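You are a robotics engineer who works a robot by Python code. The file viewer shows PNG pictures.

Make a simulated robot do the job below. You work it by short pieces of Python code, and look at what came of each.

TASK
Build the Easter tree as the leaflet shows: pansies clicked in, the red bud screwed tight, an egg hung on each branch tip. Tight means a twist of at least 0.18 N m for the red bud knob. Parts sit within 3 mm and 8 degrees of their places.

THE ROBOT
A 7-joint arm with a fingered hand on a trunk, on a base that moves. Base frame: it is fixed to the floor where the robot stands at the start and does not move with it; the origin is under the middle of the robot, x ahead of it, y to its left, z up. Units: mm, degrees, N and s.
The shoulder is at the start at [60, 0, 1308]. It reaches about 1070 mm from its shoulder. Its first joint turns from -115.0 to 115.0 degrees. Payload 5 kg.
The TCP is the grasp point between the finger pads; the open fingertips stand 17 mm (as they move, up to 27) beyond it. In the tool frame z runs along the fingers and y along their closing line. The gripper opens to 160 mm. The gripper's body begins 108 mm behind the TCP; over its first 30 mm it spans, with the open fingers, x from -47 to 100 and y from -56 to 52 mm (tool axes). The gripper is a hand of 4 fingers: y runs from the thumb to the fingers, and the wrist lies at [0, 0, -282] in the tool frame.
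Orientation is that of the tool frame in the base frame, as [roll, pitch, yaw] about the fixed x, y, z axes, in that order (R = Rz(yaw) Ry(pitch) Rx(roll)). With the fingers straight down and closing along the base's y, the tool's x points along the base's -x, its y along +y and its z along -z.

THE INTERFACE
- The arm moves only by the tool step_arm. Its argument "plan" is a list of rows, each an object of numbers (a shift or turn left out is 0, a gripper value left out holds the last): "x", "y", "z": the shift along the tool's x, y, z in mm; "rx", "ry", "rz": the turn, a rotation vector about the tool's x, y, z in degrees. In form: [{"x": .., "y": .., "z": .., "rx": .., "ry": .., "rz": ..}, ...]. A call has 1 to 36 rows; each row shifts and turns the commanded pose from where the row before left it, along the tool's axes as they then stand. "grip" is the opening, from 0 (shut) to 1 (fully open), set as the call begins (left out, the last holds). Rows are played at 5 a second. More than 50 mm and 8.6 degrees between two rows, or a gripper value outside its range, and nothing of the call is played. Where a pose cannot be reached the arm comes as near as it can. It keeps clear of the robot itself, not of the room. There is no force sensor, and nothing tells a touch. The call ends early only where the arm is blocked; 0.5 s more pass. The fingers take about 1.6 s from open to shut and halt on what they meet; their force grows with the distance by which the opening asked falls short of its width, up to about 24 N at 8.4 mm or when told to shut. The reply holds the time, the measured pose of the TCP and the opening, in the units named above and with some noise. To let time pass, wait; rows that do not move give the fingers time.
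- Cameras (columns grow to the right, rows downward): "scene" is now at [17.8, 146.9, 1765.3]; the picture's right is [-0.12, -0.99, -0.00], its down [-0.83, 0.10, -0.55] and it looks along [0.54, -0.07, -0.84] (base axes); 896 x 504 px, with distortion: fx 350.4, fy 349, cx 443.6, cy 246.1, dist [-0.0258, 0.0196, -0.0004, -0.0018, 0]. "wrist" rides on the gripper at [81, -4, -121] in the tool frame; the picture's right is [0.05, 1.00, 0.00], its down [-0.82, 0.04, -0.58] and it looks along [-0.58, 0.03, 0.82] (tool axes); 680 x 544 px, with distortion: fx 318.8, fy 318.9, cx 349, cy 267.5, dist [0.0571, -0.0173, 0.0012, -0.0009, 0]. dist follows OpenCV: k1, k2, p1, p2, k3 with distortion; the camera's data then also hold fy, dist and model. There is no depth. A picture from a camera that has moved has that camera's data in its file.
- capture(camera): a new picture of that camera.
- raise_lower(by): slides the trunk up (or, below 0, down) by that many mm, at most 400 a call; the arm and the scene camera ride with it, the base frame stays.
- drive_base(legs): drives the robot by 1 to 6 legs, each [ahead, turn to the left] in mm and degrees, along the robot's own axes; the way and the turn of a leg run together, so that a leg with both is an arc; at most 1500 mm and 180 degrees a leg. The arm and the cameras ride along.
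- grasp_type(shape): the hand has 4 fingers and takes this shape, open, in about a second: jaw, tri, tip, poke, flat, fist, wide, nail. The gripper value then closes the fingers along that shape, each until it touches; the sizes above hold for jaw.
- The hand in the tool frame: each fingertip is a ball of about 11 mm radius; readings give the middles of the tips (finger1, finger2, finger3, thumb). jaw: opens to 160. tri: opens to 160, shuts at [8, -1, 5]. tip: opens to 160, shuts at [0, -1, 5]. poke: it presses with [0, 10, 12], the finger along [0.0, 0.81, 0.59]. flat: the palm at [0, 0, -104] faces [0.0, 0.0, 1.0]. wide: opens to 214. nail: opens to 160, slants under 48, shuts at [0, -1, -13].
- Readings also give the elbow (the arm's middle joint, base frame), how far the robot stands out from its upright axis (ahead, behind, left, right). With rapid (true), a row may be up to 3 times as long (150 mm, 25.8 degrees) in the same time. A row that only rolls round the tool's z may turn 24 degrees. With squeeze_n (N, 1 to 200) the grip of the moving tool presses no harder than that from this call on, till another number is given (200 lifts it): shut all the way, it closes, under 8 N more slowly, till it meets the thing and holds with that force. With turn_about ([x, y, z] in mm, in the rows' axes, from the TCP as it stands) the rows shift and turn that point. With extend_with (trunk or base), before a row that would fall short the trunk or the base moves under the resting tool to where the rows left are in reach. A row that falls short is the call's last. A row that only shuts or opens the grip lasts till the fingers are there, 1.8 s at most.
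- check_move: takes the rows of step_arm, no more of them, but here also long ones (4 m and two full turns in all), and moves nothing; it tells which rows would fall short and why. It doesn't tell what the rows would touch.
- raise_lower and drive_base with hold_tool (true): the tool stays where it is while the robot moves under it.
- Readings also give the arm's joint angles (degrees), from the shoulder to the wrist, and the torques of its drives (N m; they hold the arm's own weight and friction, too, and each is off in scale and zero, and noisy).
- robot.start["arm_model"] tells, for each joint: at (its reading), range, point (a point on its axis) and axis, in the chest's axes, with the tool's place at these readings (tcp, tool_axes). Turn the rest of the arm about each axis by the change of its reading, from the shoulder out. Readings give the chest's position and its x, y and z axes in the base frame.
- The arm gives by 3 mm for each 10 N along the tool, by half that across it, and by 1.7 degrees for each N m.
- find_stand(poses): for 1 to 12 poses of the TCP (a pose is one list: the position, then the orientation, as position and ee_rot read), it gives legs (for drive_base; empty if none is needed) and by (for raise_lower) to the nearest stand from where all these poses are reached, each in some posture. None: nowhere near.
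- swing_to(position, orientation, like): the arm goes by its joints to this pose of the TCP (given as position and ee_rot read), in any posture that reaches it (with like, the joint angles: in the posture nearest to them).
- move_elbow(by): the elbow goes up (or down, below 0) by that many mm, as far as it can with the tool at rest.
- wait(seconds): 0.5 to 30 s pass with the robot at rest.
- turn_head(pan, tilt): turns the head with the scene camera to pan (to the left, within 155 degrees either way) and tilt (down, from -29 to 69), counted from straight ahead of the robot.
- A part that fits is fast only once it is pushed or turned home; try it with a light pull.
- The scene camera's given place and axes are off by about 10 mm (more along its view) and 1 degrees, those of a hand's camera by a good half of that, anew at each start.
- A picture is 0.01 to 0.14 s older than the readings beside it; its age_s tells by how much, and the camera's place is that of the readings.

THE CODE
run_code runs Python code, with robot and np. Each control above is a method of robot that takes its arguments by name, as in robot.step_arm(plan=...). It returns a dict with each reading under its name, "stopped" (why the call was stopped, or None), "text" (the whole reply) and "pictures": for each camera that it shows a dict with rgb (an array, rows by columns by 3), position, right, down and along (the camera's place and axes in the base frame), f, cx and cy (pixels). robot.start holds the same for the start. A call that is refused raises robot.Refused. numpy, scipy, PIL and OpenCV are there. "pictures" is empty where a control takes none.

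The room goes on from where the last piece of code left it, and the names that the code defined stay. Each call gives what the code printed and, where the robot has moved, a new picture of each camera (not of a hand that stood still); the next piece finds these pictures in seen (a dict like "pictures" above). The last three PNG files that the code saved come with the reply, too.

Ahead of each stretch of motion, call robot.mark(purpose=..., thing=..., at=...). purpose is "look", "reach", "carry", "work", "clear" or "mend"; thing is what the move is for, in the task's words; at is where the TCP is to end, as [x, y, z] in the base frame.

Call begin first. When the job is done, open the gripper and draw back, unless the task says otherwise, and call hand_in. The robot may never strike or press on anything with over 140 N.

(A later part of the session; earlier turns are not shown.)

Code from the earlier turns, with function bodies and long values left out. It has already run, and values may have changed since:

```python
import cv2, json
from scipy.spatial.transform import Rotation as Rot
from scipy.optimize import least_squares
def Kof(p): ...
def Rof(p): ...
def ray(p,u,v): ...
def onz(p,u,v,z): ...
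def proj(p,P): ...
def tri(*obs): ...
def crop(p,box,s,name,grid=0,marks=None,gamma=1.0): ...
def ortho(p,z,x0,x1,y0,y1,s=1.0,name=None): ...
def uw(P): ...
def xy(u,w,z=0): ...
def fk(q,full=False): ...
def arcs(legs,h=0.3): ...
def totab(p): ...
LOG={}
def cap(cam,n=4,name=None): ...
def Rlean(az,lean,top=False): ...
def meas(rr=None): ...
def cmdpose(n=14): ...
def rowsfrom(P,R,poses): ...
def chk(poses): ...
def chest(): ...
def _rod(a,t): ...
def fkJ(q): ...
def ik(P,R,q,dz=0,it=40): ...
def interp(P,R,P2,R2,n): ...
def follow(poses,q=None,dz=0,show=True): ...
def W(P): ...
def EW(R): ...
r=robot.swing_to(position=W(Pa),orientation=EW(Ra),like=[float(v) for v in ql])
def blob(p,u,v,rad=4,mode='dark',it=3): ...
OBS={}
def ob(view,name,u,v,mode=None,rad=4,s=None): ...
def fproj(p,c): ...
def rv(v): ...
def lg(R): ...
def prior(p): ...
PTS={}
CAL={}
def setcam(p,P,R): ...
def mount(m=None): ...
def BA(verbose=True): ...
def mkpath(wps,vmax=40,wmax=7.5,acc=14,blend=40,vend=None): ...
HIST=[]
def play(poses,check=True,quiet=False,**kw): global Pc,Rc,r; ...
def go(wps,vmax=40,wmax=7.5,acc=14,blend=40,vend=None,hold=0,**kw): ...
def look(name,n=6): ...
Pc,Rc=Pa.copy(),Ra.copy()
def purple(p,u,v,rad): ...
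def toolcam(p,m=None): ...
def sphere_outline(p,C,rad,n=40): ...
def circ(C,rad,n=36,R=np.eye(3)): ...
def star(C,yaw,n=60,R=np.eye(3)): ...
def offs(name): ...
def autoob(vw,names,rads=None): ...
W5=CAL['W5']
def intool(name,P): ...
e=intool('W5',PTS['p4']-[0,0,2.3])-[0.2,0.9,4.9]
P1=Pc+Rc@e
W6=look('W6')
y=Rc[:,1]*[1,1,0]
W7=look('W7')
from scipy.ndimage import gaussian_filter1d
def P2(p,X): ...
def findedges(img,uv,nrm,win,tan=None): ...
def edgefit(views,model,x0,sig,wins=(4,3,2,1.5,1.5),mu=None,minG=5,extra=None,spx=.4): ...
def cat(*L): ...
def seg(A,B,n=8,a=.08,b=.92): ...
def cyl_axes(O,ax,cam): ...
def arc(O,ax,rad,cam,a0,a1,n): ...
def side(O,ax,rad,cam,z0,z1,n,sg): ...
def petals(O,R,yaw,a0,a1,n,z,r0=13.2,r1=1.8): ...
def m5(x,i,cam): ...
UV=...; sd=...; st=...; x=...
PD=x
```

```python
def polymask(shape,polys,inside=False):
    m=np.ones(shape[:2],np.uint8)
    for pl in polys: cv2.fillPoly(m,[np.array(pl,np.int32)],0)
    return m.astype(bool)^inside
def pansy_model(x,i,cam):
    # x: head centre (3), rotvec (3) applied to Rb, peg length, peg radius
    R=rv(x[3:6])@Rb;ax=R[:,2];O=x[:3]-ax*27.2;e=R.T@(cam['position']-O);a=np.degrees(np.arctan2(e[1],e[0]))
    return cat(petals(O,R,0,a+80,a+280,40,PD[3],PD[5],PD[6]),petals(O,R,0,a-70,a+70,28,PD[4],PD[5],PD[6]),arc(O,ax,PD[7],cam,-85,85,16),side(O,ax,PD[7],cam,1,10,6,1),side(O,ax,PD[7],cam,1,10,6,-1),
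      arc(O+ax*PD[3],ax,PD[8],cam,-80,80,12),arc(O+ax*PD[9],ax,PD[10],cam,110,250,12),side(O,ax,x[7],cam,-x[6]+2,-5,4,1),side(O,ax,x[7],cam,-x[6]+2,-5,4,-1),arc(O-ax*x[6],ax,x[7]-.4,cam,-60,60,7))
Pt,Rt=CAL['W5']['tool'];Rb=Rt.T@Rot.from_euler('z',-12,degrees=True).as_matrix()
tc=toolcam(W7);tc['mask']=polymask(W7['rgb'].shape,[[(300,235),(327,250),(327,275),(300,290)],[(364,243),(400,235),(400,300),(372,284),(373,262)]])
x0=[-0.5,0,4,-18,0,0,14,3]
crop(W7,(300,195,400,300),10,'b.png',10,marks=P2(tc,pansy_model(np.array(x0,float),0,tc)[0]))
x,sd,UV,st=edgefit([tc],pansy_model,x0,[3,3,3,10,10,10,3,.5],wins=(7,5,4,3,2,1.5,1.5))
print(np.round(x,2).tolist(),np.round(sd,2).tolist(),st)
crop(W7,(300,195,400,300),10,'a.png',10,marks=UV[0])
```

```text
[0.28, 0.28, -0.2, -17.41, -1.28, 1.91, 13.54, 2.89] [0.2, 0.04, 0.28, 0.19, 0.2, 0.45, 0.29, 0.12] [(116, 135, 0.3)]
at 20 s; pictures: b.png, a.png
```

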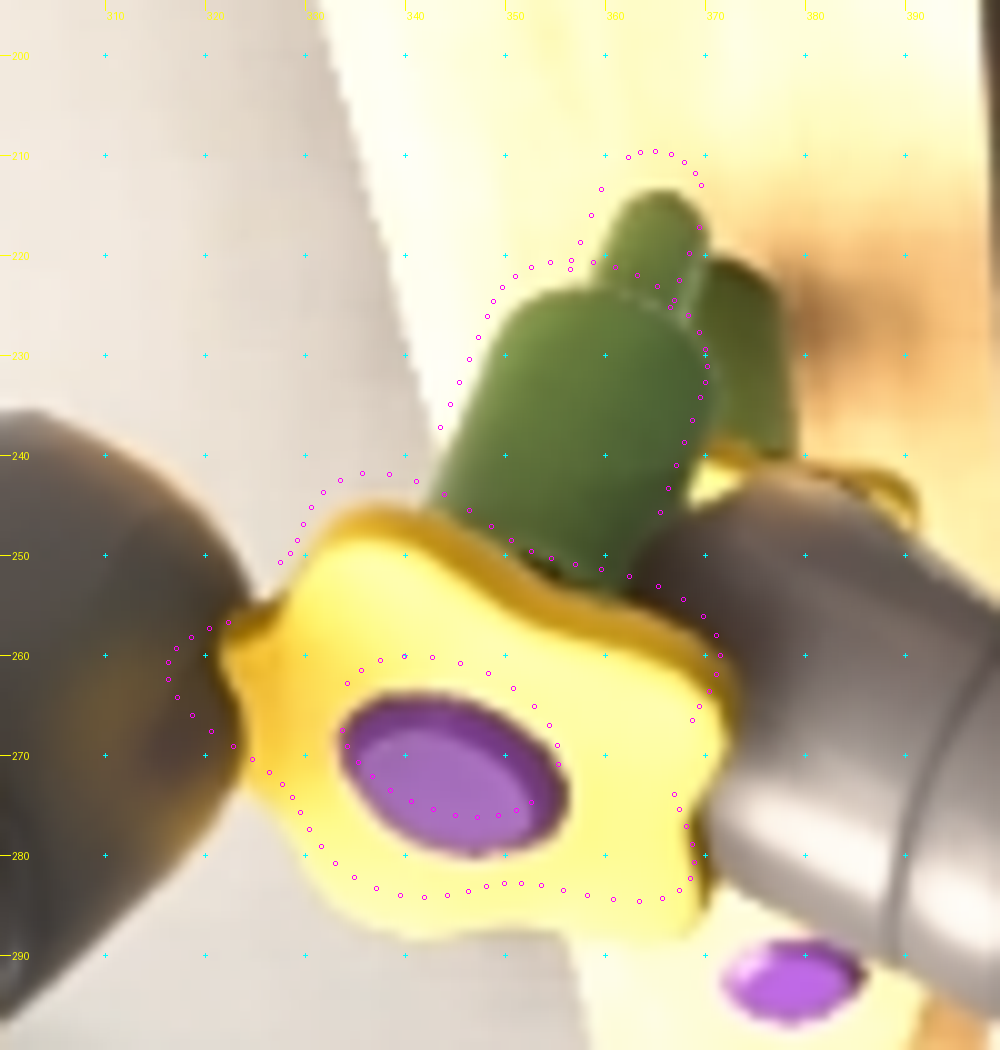

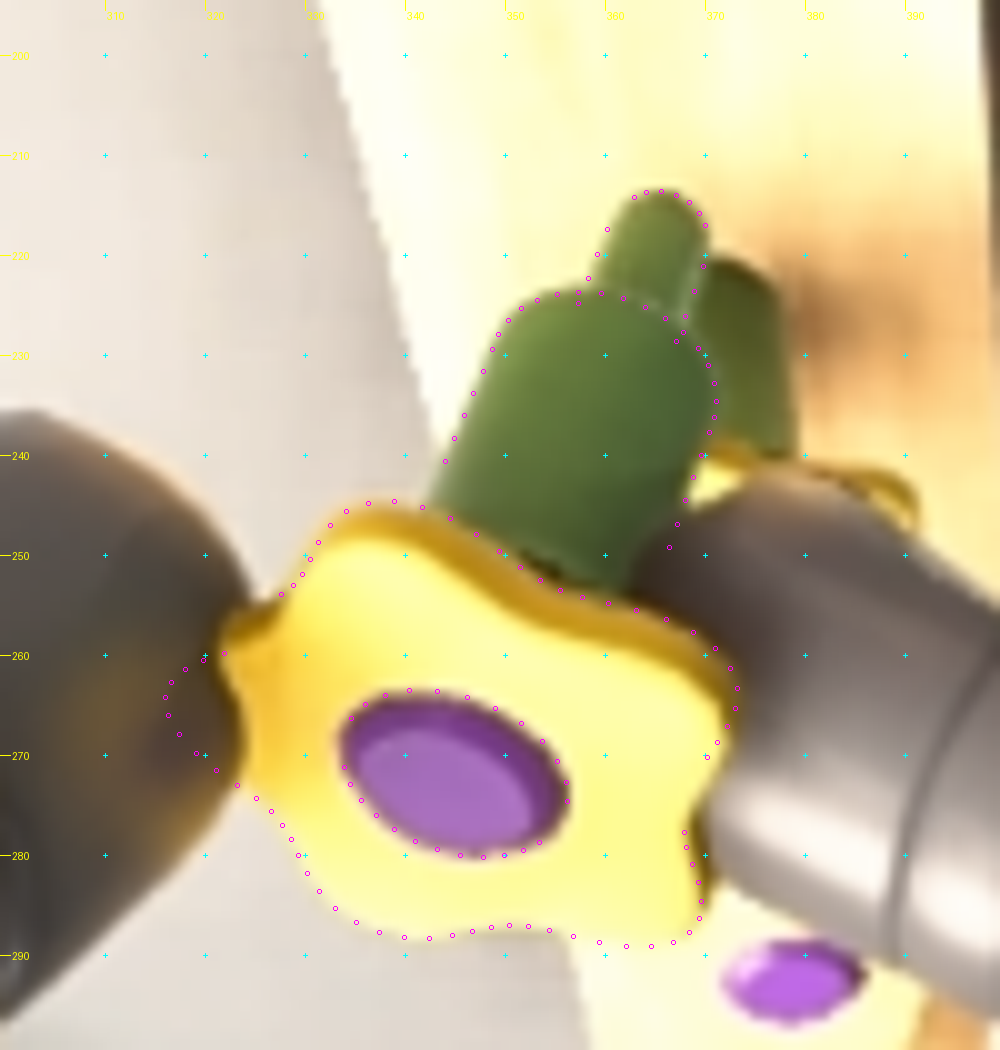

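```python
HP=x.copy()
def held(x):
    R=rv(x[3:6])@Rb;return x[:3]-R[:,2]*(27.2+14),R   # peg tip and frame in the tool
def Rz(a): return rv([0,0,a])
tip,Rh=held(HP);print(tip)
Rf=Rz(-55)@Rh.T;print(np.round(Rf,2).tolist())
hole=PTS['hF'];Ph=hole+[0,0,45]-Rf@tip
for nm,pt,rad in [('f1',[30,98,3.5],11),('f3',[-30,96,4],11),('palm',[-47,-40,-108],0),('cam',[100,0,-110],0),('wrist',[0,0,-282],50)]: print(nm,hole+[0,0,-14]+Rf@(np.array(pt)-tip))
wps=[(Pc+[10,30,70],Rc@rv(lg(Rc.T@Rf)*.15)),(Ph+[-45,-70,50],Rc@rv(lg(Rc.T@Rf)*.9)),(Ph,Rf)]
go(wps,blend=60)
W8=look('W8')
crop(W8,(180,90,520,380),4,'a.png',20,marks=proj(W8,[PTS[n] for n in('hF','hL','hR','hB','cFR','cFL','cBR','cBL')]))
```

```text
[10.  10.9 38.4]
[[-0.78, -0.53, 0.34], [-0.58, 0.81, -0.08], [-0.24, -0.26, -0.94]]
f1 [708.6 114.1 826.6]
f3 [756.4 147.5 840.8]
palm [803.4  56.  984.8]
cam [667.4   2.5 941.7]
wrist [ 686.2   74.  1126.4]
t 24.5 20 rows; cmd [782.6  52.7 921.2] err [0.6 0.5 0.9] [0.16, -0.18, 0.32] open 21.2 q [-51.1, 47.8, -21.7, 119.0, 6.4, 2.0, -94.4] tips [0.4, 15.6, 5.1] [0.3, -21.8, 3.5]
at 24 s; pictures: scene, wrist, a.png
```

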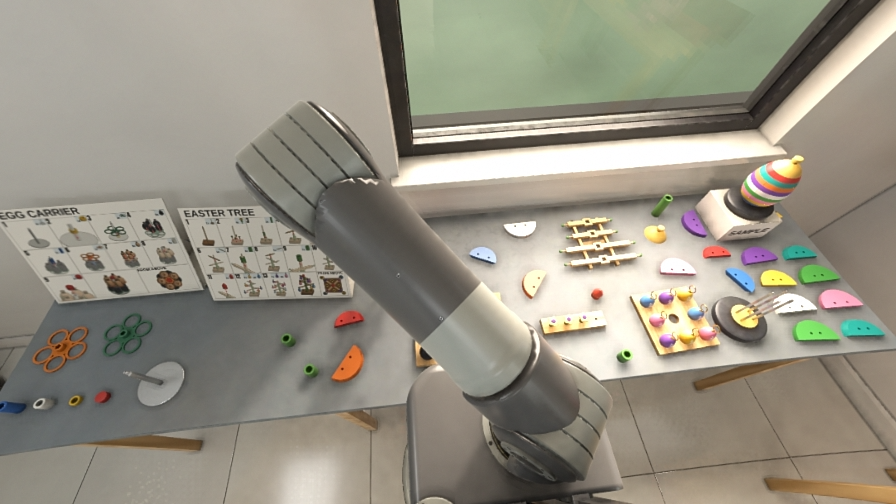

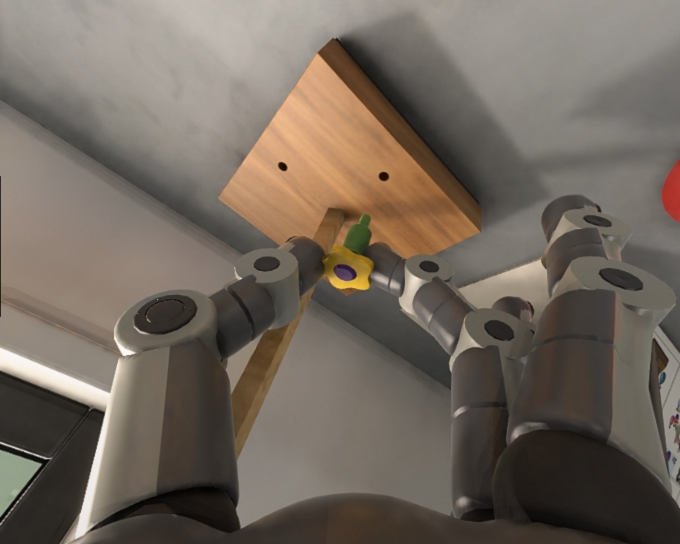

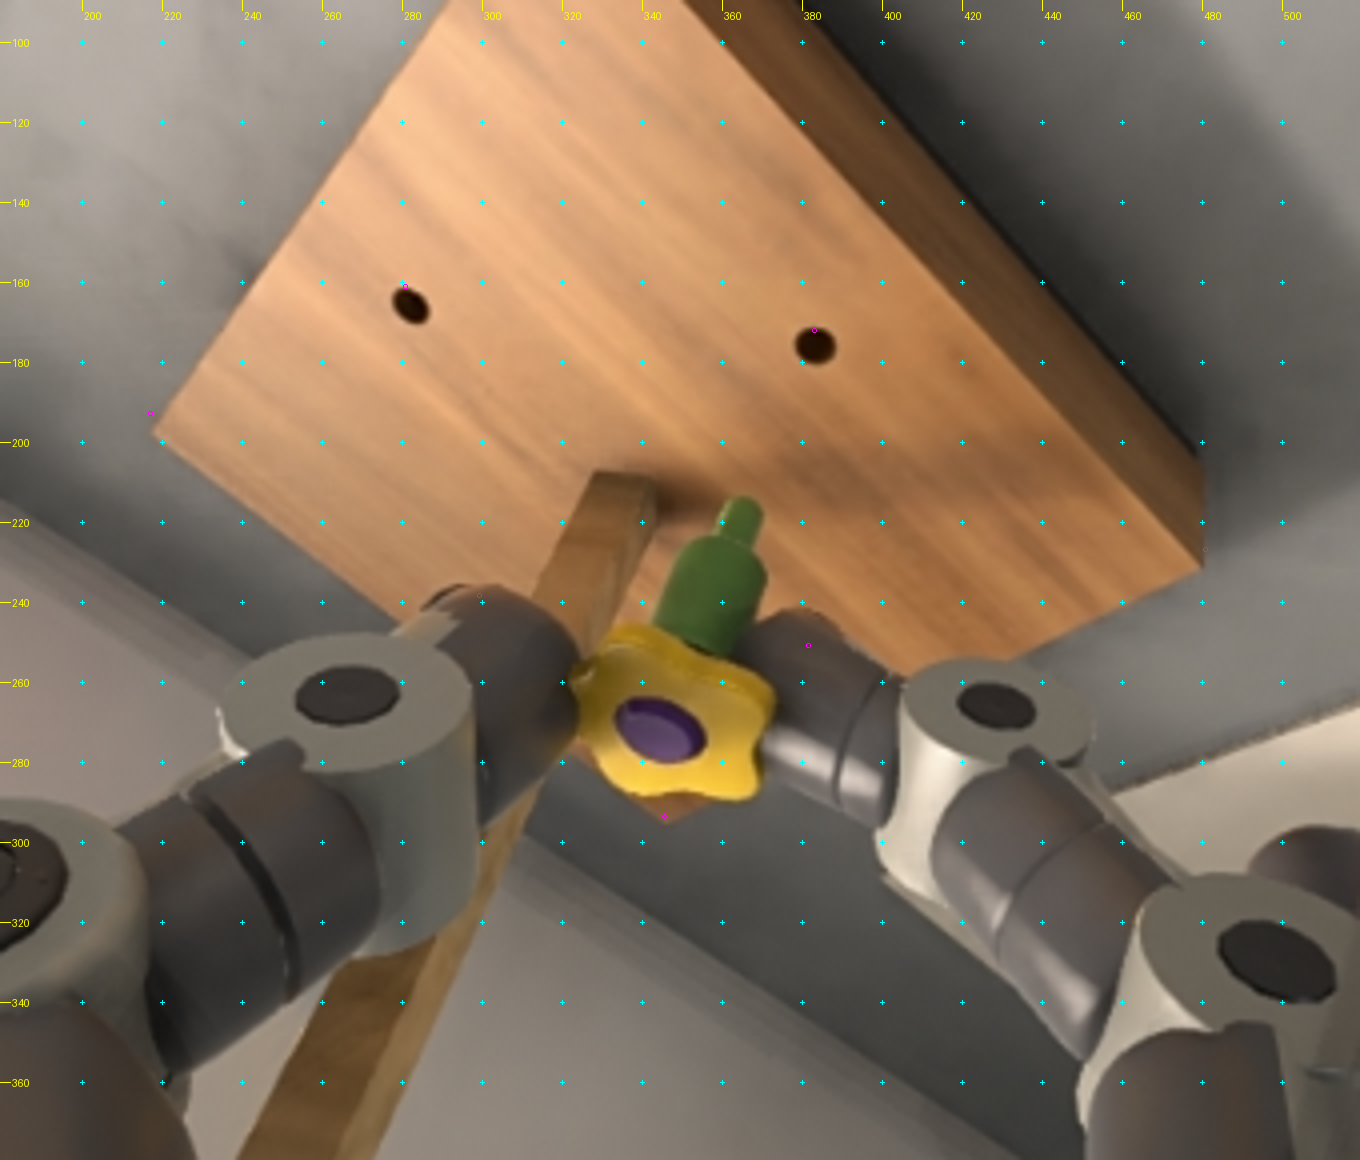

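```python
ob('W8','hF',383.3,175.7,'dark',8);ob('W8','hR',282.2,166,'dark',8);ob('W8','cBR',217.3,197.6);ob('W8','cFL',480.2,231.3);ob('W8','cBL',346.5,295.3,s=.7)
crop(W8,(290,20,370,80),10,'b.png',10)
def woodmask(p,d=2):
    a=np.asarray(p['rgb'],np.float32);m=((a[...,0]-a[...,2])/(a.sum(2)/3+5)>.42)&(a[...,0]>a[...,1]*1.12)
    return cv2.dilate(m.astype(np.uint8),np.ones((2*d+1,2*d+1),np.uint8)).astype(bool)
SD=BA()
for n in ('hF','hL','hR','hB','cFR','cFL','cBR','cBL','top'):print(n,PTS[n],SD[n])
```

```text
cost 70 dof 173
wrist [10.47, 0.7, -4.82, 0.06, -0.24, -0.38] [0.51, 0.39, 0.66, 0.08, 0.07, 0.07]
scene [14.59, -3.52, -10.26, -0.27, -0.78, -0.32]
S1 [-0.23, 0.19, 0.22, 0.02, -0.01, 0.01] rms 0.24 [('bl1', [-0.1, -1.2])]
S2 [0.22, -0.3, -0.05, -0.01, 0.01, -0.0] rms 0.13 []
W0 [-0.12, 0.13, -0.04, 0.03, 0.04, -0.0] rms 0.12 []
W2 [0.31, 0.32, 0.11, 0.02, 0.02, -0.02] rms 0.13 []
W3 [-0.14, -0.02, 0.54, -0.03, -0.07, 0.02] rms 0.19 []
W4 [0.29, -0.24, -0.39, 0.03, -0.03, 0.01] rms 0.36 []
W5 [-0.04, 0.02, -0.03, -0.01, -0.01, -0.0] rms 0.09 []
W8 [-0.3, -0.17, -0.25, 0.01, 0.02, -0.02] rms 0.13 []
hF [783.7  54.6 834.5] [0.9 0.8 1.4]
hL [838.9 102.1 835.2] [1.2 1.1 1.5]
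hR [831.7  -1.  834.4] [0.9 0.7 1.3]
hB [887.2  46.6 834.9] [1.2 1.2 1.4]
cFR [754.7 -17.9 834. ] [1.3 1.3 1.6]
cFL [766.5 130.4 834.4] [1.  1.3 1.6]
cBR [902.6 -29.  835.3] [1.6 0.9 1.6]
cBL [914.7 119.6 834.7] [1.7 1.3 1.7]
top [ 832.5   50.4 1095.3] [6.4 1.3 6.7]
at 24 s; pictures: b.png
```

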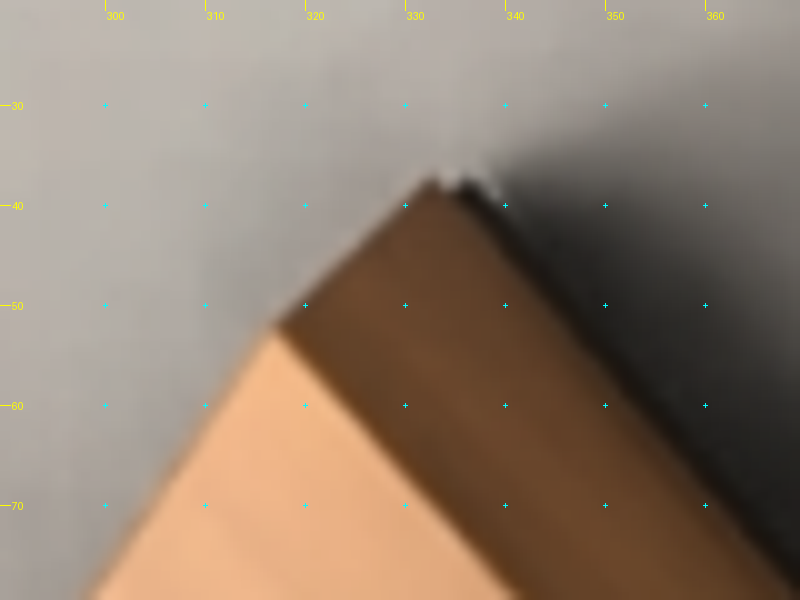

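```python
ob('W8','cFR',316.9,51.9,s=.3);SD=BA(False)
def base_pts(b,cam,holes='FLRB',pole=(3,60)):
    "b: u,w,z,yaw,half side,hole offset,hole radius,pole half width"
    R=Rz(b[3]);O=np.array(b[:3]);h=b[4];C=[O+R@[sx*h,sy*h,0] for sx,sy in((-1,-1),(-1,1),(1,1),(1,-1))]
    L=[seg(C[i],C[(i+1)%4],30,.03,.97) for i in range(4)]
    for k in holes: L.append(arc(holepos(b,k),np.array([0,0,1.]),b[6],cam,0,337.5,16))
    return cat(*L)
def holepos(b,k): return np.array(b[:3])+Rz(b[3])@(np.array(dict(F=[-1,0,0],B=[1,0,0],L=[0,1,0],R=[0,-1,0])[k])*b[5])
def camfrom(name,d,base=None):
    P,R=base or prior(LOG[name]);P=P+d[:3];R=rv(d[3:])@R;t,M=mount();q=setcam(LOG[name],P+R@t,R@M);q['tool']=(P,R);return q
def fitbase(names,b0,bsig,masks=None,holes='FLRB',wins=(3,2,1.5,1.2),psig=(.7,.1)):
    pri=[prior(LOG[n]) for n in names];vs=[]
    for i,n in enumerate(names):
        q=dict(CAL[n]);q['mask']=woodmask(q)|False
        a=np.asarray(q['rgb'],np.float32);q['mask']=cv2.morphologyEx(q['mask'].astype(np.uint8),cv2.MORPH_CLOSE,np.ones((9,9),np.uint8)).astype(bool)
        if masks and masks[i] is not None: q['mask']&=masks[i]
        vs.append(q)
    def m(x,i,cam):
        c=camfrom(names[i],x[8+6*i:14+6*i],pri[i]);return base_pts(x[:8],c,holes)+(c,)
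    x0=np.r_[b0,np.concatenate([CAL[n].get('d',np.zeros(6)) for n in names])];mu=np.r_[b0,np.zeros(6*len(names))]
    x,sd,UV,st=edgefit(vs,m,x0,np.r_[bsig,np.tile([psig[0]]*3+[psig[1]]*3,len(names))],wins=wins,mu=mu,minG=4)
    for i,n in enumerate(names):
        c=camfrom(n,x[8+6*i:14+6*i],pri[i]);c['d']=x[8+6*i:14+6*i];CAL[n]=c
    print(np.round(x[:8],2).tolist(),st,[np.round(CAL[n]['d'],2).tolist() for n in names]);return x[:8],UV
c=np.mean([PTS[n] for n in('hF','hL','hR','hB')],0)
BS=np.r_[c,-4.4,74.3,51.9,3.3,6]
BS,UV=fitbase(['W8'],BS,[1,1,1,1,.5,.5,.5,.01],holes='FR')
Ph=holepos(BS,'F')+[0,0,6]-Rf@tip-offs('W8')[0];Rf2=rv(-offs('W8')[1])@Rf
Ph=holepos(BS,'F')+[0,0,6]-Rf@tip-offs('W8')[0]
go([(Ph,Rf2)],vmax=20,acc=8,vend=4)
W9=look('W9')
BS,UV=fitbase(['W8','W9'],BS,[1,1,1,1,.5,.5,.5,.01],holes='FR')
crop(W9,(180,90,520,380),4,'a.png',20,marks=UV[1])
crop(W9,(320,180,400,260),12,'b.png',10)
```

```text
[835.42, 50.88, 834.73, -4.31, 74.37, 51.82, 3.38, 6.0] [(125, 152, 0.15)] [[0.01, -0.16, -0.05, 0.09, 0.12, -0.0]]
t 26.2 6 rows; cmd [783.8  54.6 881.1] err [-0.4 -1.4  0.7] [0.18, -0.29, -0.15] open 20.0 q [-50.0, 53.6, -20.1, 116.3, 7.7, -1.3, -91.9] tips [-0.9, 17.3, 5.7] [0.3, -21.8, 3.5]
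[835.41, 51.02, 834.76, -4.31, 74.38, 51.82, 3.39, 6.0] [(125, 152, 0.15), (125, 152, 0.13)] [[-0.01, -0.02, -0.02, 0.09, 0.12, -0.01], [0.01, -0.05, 0.01, 0.03, 0.13, 0.0]]
at 26 s; pictures: scene, wrist, a.png, b.png
```

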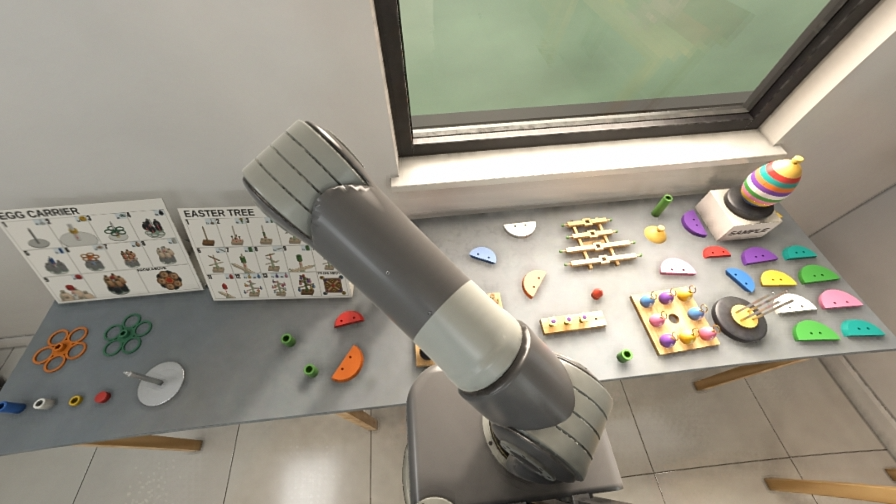

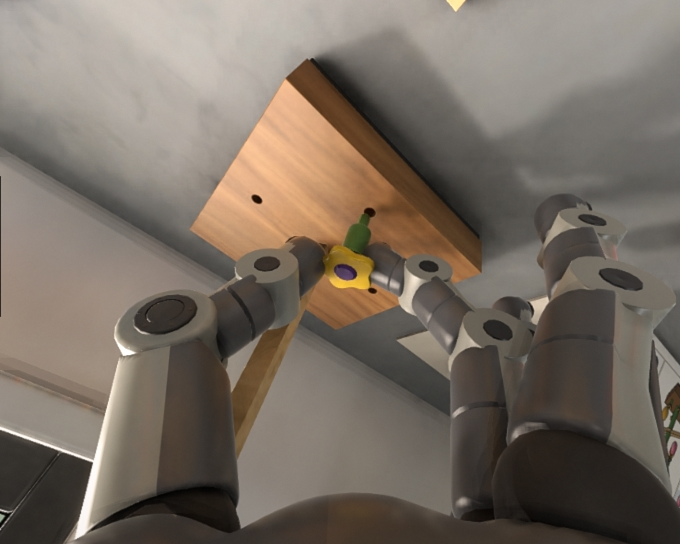

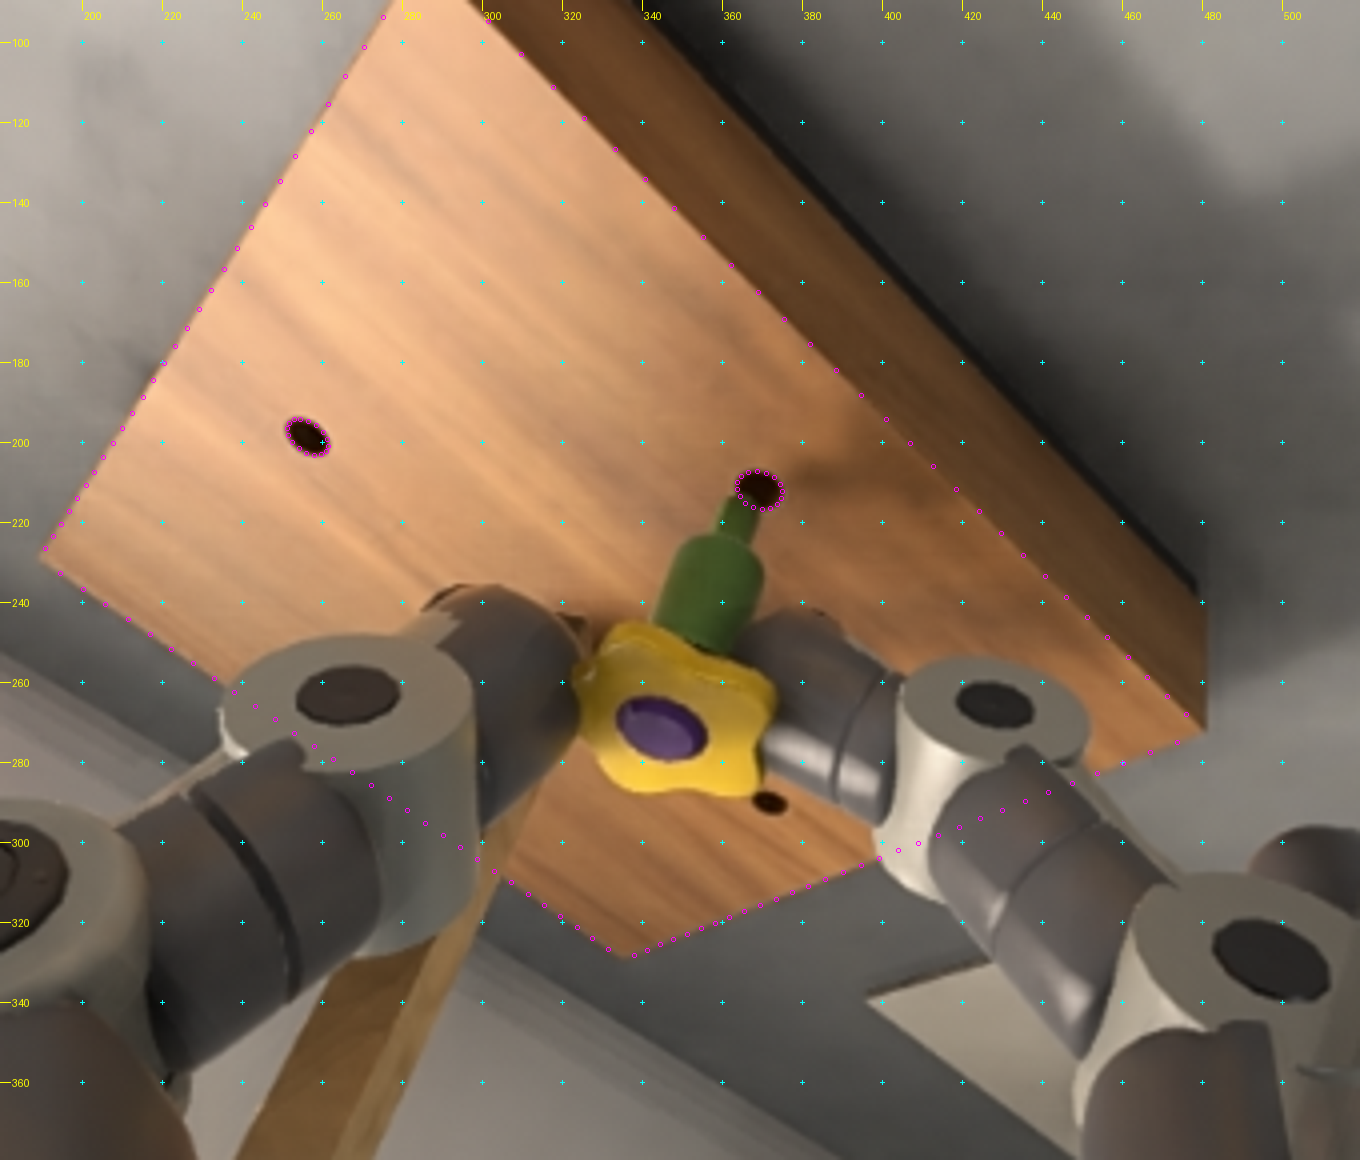

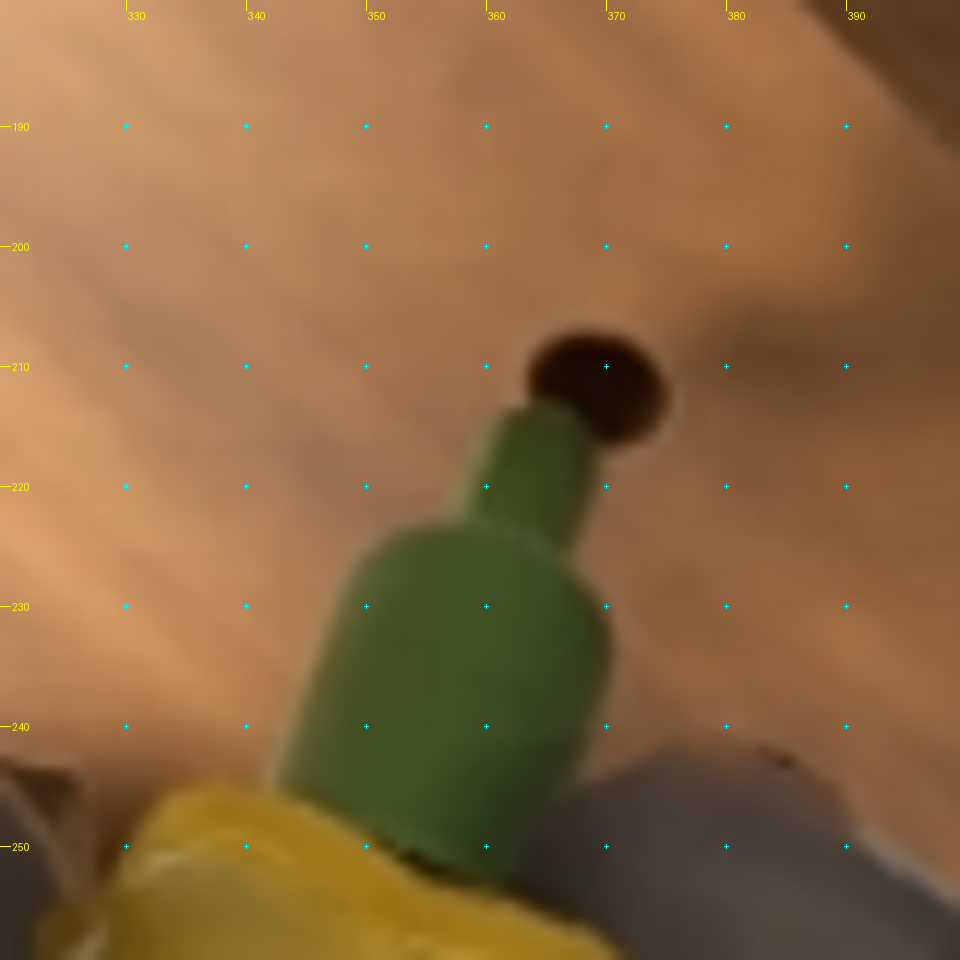

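```python
def fitheld(name,x0,mask,sig=(1,1,1,3,3,3,.01,.01),wins=(3,2,1.5,1.2)):
    tc=toolcam(LOG[name]);tc['mask']=mask
    x,sd,UV,st=edgefit([tc],pansy_model,x0,sig,wins=wins);print(np.round(x,2).tolist(),st);return x,UV[0]
mk7=tc['mask'];HP[6:]=[13.7,2.95]
H7,_=fitheld('W7',HP,mk7);H8,_=fitheld('W8',HP,mk7);H9,uv=fitheld('W9',HP,mk7)
def report(name,H,k):
    t,Rh=held(H);P,R=CAL[name]['tool'];T=P+R@t;ax=(R@Rh)[:,2];print('tip-hole',np.round(T-holepos(BS,k),2).tolist(),'lean deg',np.round(np.degrees(ax[:2]),1).tolist());return T-holepos(BS,k),ax
for H in (H7,H8,H9): report('W9',H,'F')
print(np.round(offs('W8'),2).tolist(),np.round(offs('W9'),2).tolist())
crop(W9,(310,195,400,295),10,'a.png',10,marks=uv)
```

```text
[0.6, 0.27, -0.03, -17.29, -1.36, 2.22, 13.7, 2.95] [(115, 135, 0.26)]
[0.53, 0.14, -0.09, -17.1, -1.13, 3.37, 13.7, 2.95] [(113, 135, 0.26)]
[0.67, 0.22, 0.13, -16.71, -1.07, 2.74, 13.7, 2.95] [(114, 135, 0.25)]
tip-hole [-0.13, -1.03, 5.49] lean deg [-0.1, -0.1]
tip-hole [-0.13, -1.07, 5.59] lean deg [0.0, -0.1]
tip-hole [-0.05, -1.48, 5.33] lean deg [-0.2, 0.4]
[[0.39, 0.28, 0.83], [0.16, -0.13, 0.25]] [[0.36, -0.6, 0.54], [0.19, -0.15, -0.06]]
at 26 s; pictures: a.png
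```

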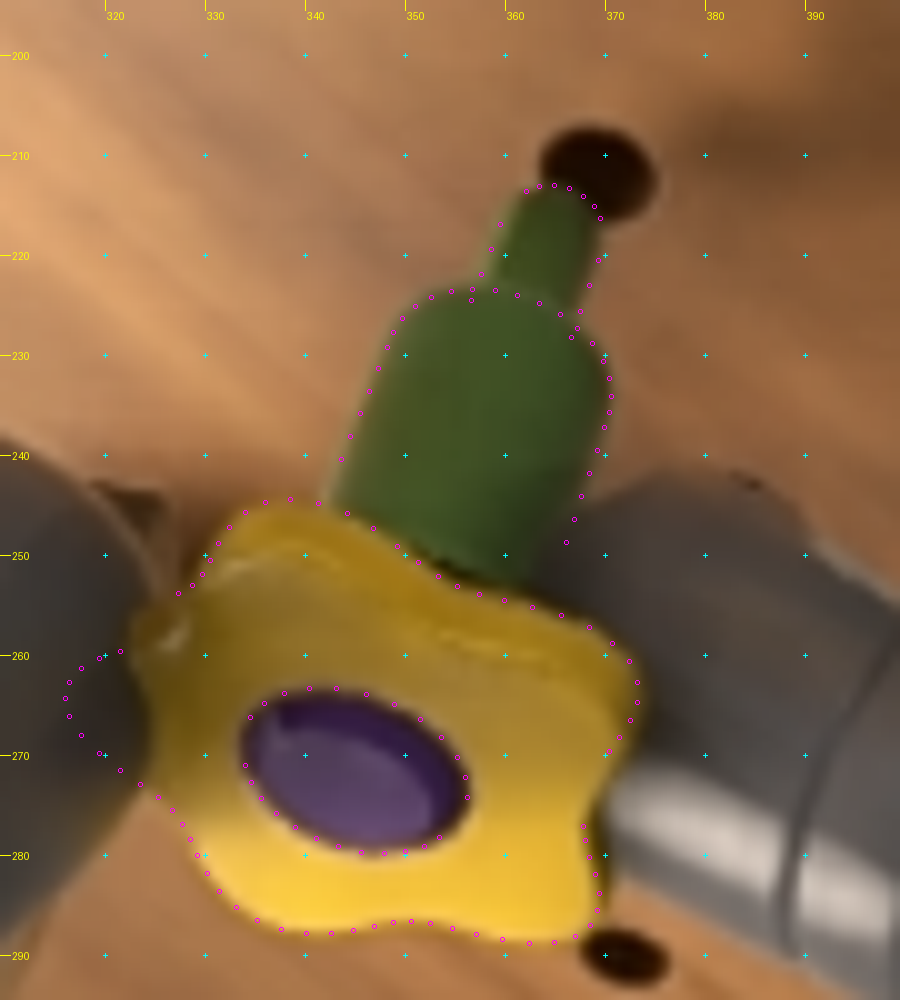

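```python
e,ax=report('W9',H9,'F')
P1=Pc-[e[0],e[1],0]
play([(P1+[0,0,-1.5],Rc),(P1+[0,0,-3.5],Rc),(P1+[0,0,-5.5],Rc),(P1+[0,0,-8],Rc),(P1+[0,0,-11],Rc)])
W10=look('W10')
def locate(name,holes='FLRB',masks=None):
    b,UV=fitbase([name],BS,[.01]*8,holes=holes,masks=masks,psig=(2,.12),wins=(4,3,2,1.5,1.2));return UV[0]
locate('W10','R')
H10,uv=fitheld('W10',H9,mk7);report('W10',H10,'F');print(np.round(offs('W10'),2).tolist())
crop(W10,(310,195,400,295),10,'a.png',10,marks=uv)
```

```text
tip-hole [-0.05, -1.48, 5.33] lean deg [-0.2, 0.4]
t 27.5 5 rows; cmd [783.8  56.  870.1] err [-1.   0.5 -0.1] [0.18, -0.29, -0.15] open 19.9 q [-50.0, 55.3, -19.7, 115.4, 8.0, -2.1, -91.2] tips [-0.4, 15.6, 5.9] [0.3, -21.8, 3.5]
[835.41, 51.02, 834.76, -4.31, 74.38, 51.82, 3.4, 6.0] [(113, 136, 0.15)] [[0.47, 0.24, 0.31, 0.09, 0.1, 0.08]]
[1.14, 0.21, -0.43, -16.44, -0.97, 2.99, 13.7, 2.95] [(107, 135, 0.28)]
tip-hole [-0.66, 0.29, -5.59] lean deg [-0.3, 0.6]
[[0.17, 0.03, 0.2], [0.25, -0.21, -0.01]]
at 28 s; pictures: scene, wrist, a.png
```

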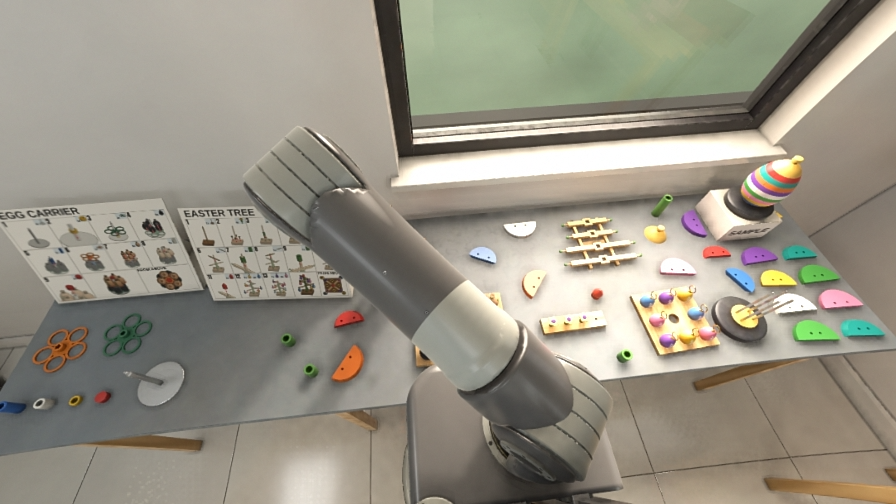

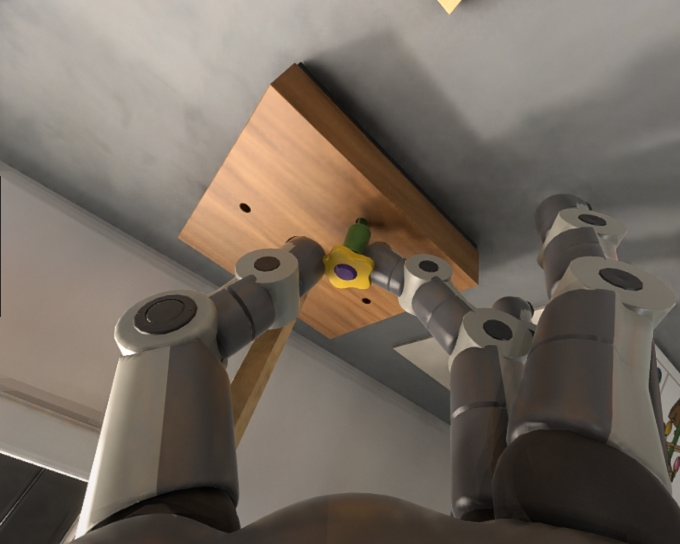

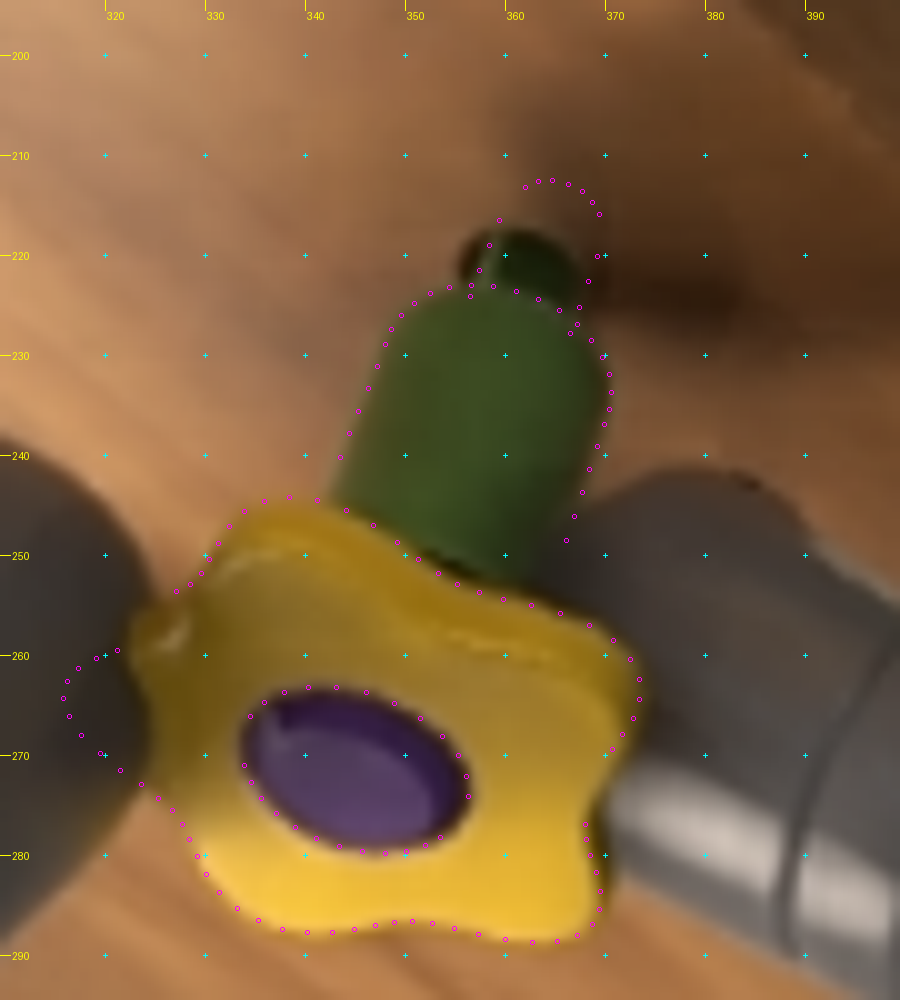

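```python
robot.mark(purpose='work',thing='pansy',at=W(Pc+[0,0,-11.5]))
P1=Pc+[0.2,-0.3,0]
play([(P1+[0,0,-d],Rc) for d in (2.5,5,7,8.5,10,11.5)])
W11=look('W11');print(r['joint torques'],HIST[-2][2]['joint torques'])
locate('W11','R')
def pansy_nopeg(x,i,cam):
    X,T=pansy_model(x,i,cam);return X[:-15],T[:-15]
def fitheld2(name,x0,mask,sig=(2,2,2,6,6,6,.01,.01),wins=(4,3,2,1.5,1.2)):
    tc=toolcam(LOG[name]);tc['mask']=mask
    x,sd,UV,st=edgefit([tc],pansy_nopeg,x0,sig,wins=wins);print(np.round(x,2).tolist(),st);return x,UV[0]
H11,uv=fitheld2('W11',H9,mk7);report('W11',H11,'F');print(np.round(offs('W11'),2).tolist())
crop(W11,(310,195,400,305),10,'a.png',10,marks=uv)
```

```text
t 29.2 6 rows; cmd [784.   55.7 858.6] err [0.1 1.1 1.6] [0.24, -0.37, -0.15] open 20.4 q [-49.5, 56.6, -19.3, 114.7, 8.1, -2.9, -90.8] tips [0.6, 15.9, 5.1] [0.3, -21.8, 3.5]
[1.05, -20.23, -3.58, -1.67, -0.08, -0.17, 0.0] [-0.3, -22.16, -5.06, -1.66, 0.15, -0.54, 0.09]
[835.41, 51.02, 834.76, -4.31, 74.38, 51.82, 3.39, 6.0] [(115, 136, 0.15)] [[0.42, -0.37, 1.31, 0.1, 0.06, 0.08]]
[0.91, -0.12, -1.17, -17.52, -1.19, 3.08, 13.7, 2.95] [(101, 120, 0.25)]
tip-hole [-0.02, 0.22, -13.82] lean deg [0.0, -0.5]
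[[0.77, -0.42, 2.65], [0.33, -0.29, -0.01]]
at 29 s; pictures: scene, wrist, a.png
```

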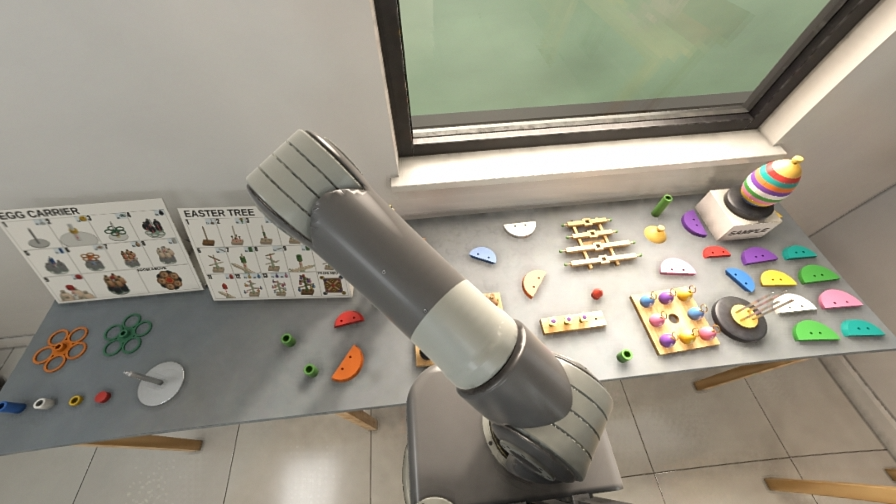

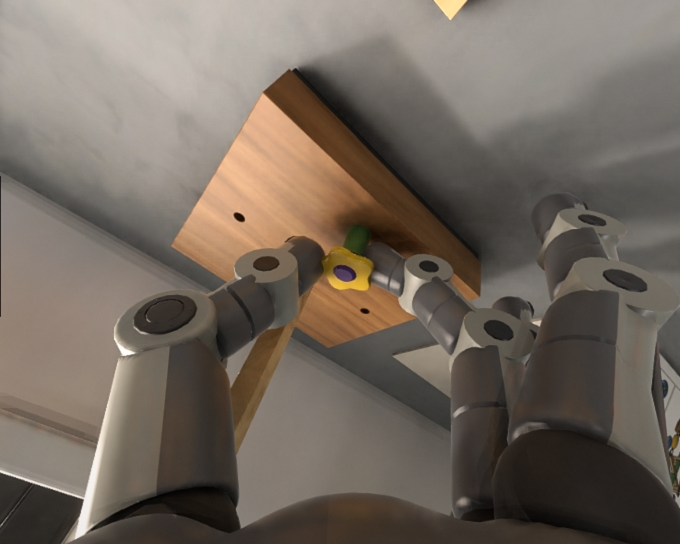

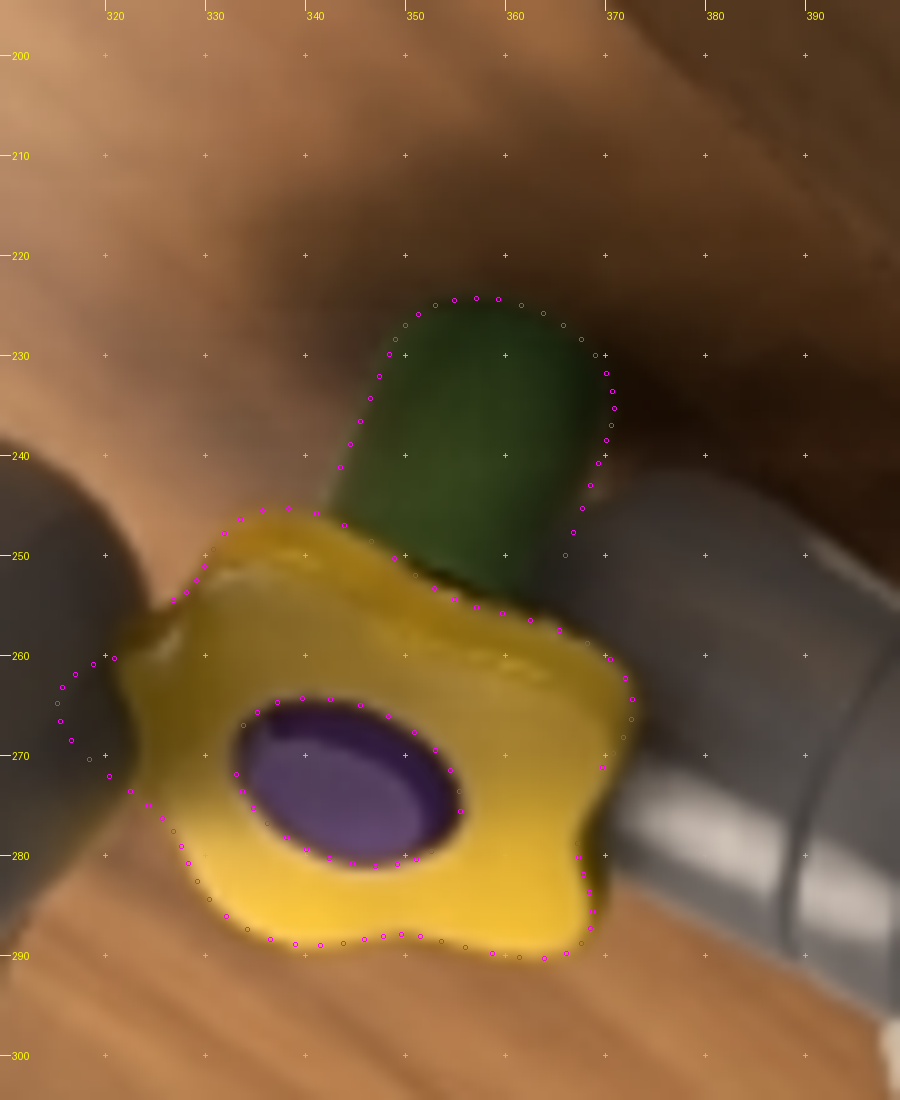

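```python
Z0=Pc.copy()
play([(Z0+[0,0,-d],Rc) for d in (1.5,3,3)])
W12=look('W12');print(r['joint torques']);locate('W12','R')
H12,uv=fitheld2('W12',H11,mk7);report('W12',H12,'F');print(np.round(offs('W12'),2).tolist())
crop(W12,(310,195,400,305),8,'a.png',10,marks=uv)
```

```text
t 29.9 3 rows; cmd [784.   55.7 855.6] err [0.  0.  4.1] [0.51, -0.41, 0.0] open 20.5 q [-49.5, 56.8, -19.2, 114.7, 8.1, -3.1, -90.7] tips [0.6, 15.9, 5.1] [0.3, -21.8, 3.5]
[0.24, -18.58, -2.02, -0.32, -0.15, 0.32, -0.02]
[835.41, 51.02, 834.76, -4.31, 74.38, 51.82, 3.4, 6.0] [(114, 136, 0.16)] [[0.7, 0.38, 1.65, 0.07, 0.01, 0.06]]
[0.84, -0.59, -2.09, -17.61, -1.27, 3.09, 13.7, 2.95] [(102, 120, 0.24)]
tip-hole [0.11, 0.41, -13.93] lean deg [-0.0, -0.7]
[[0.86, -0.11, 4.54], [0.41, -0.35, 0.03]]
at 30 s; pictures: scene, wrist, a.png
```

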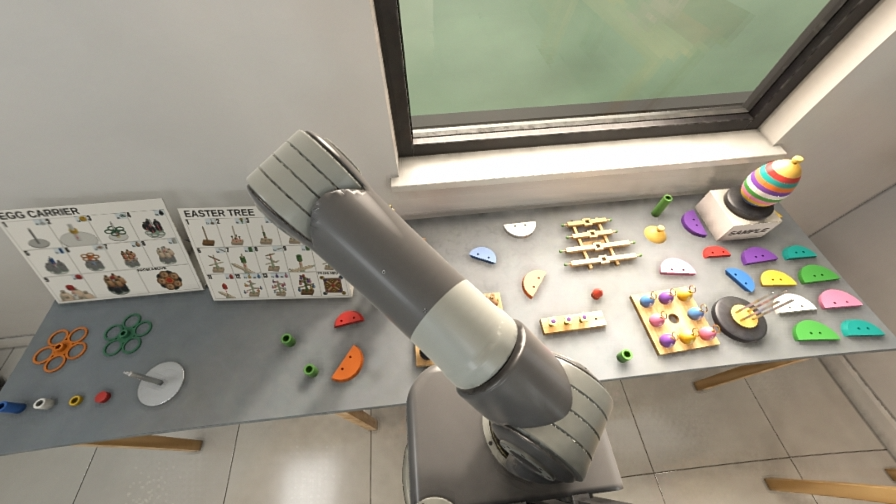

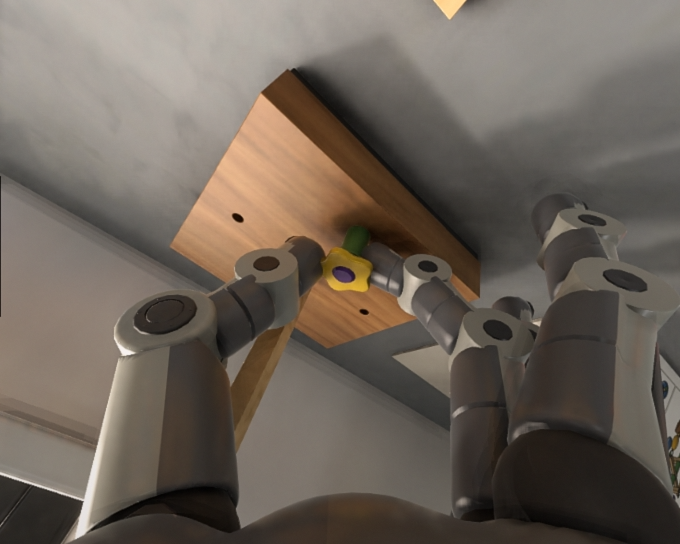

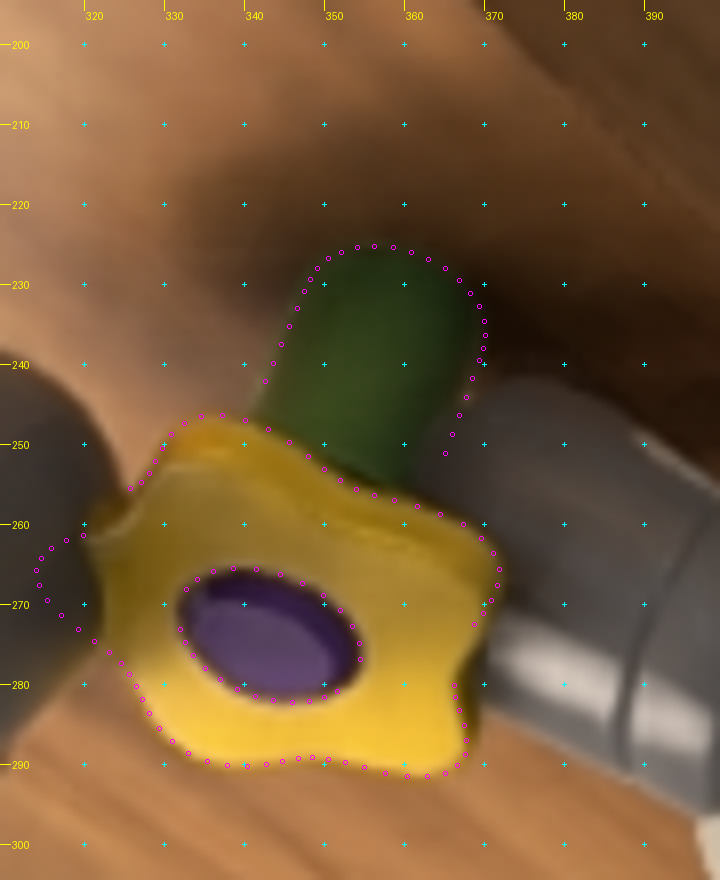

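```python
Z0=Pc.copy()
play([(Z0+[0,0,d],Rc) for d in (3,6,8)])
W13=look('W13');print(r['joint torques']);locate('W13','R')
H13,uv=fitheld2('W13',H9,mk7);report('W13',H13,'F');print(np.round(offs('W13'),2).tolist())
crop(W13,(310,195,400,305),8,'a.png',10,marks=uv)
```

```text
t 31.0 3 rows; cmd [784.   55.7 863.6] err [-0.8  0.7  0.5] [0.33, -0.17, -0.1] open 18.5 q [-49.8, 56.0, -19.5, 115.1, 7.9, -2.6, -90.7] tips [0.3, 17.1, 6.1] [0.2, -21.2, 2.6]
[0.45, -22.21, -5.28, -2.06, 0.09, -0.39, 0.01]
[835.41, 51.02, 834.76, -4.31, 74.38, 51.82, 3.39, 6.0] [(113, 136, 0.14)] [[-0.09, -0.04, 0.79, 0.05, 0.02, 0.12]]
[1.38, 1.58, -1.38, -12.15, -2.37, 2.28, 13.7, 2.95] [(94, 120, 0.17)]
tip-hole [0.1, -0.63, -10.22] lean deg [-3.9, 3.3]
[[-0.59, 0.35, 1.43], [0.33, -0.19, 0.05]]
at 31 s; pictures: scene, wrist, a.png
```

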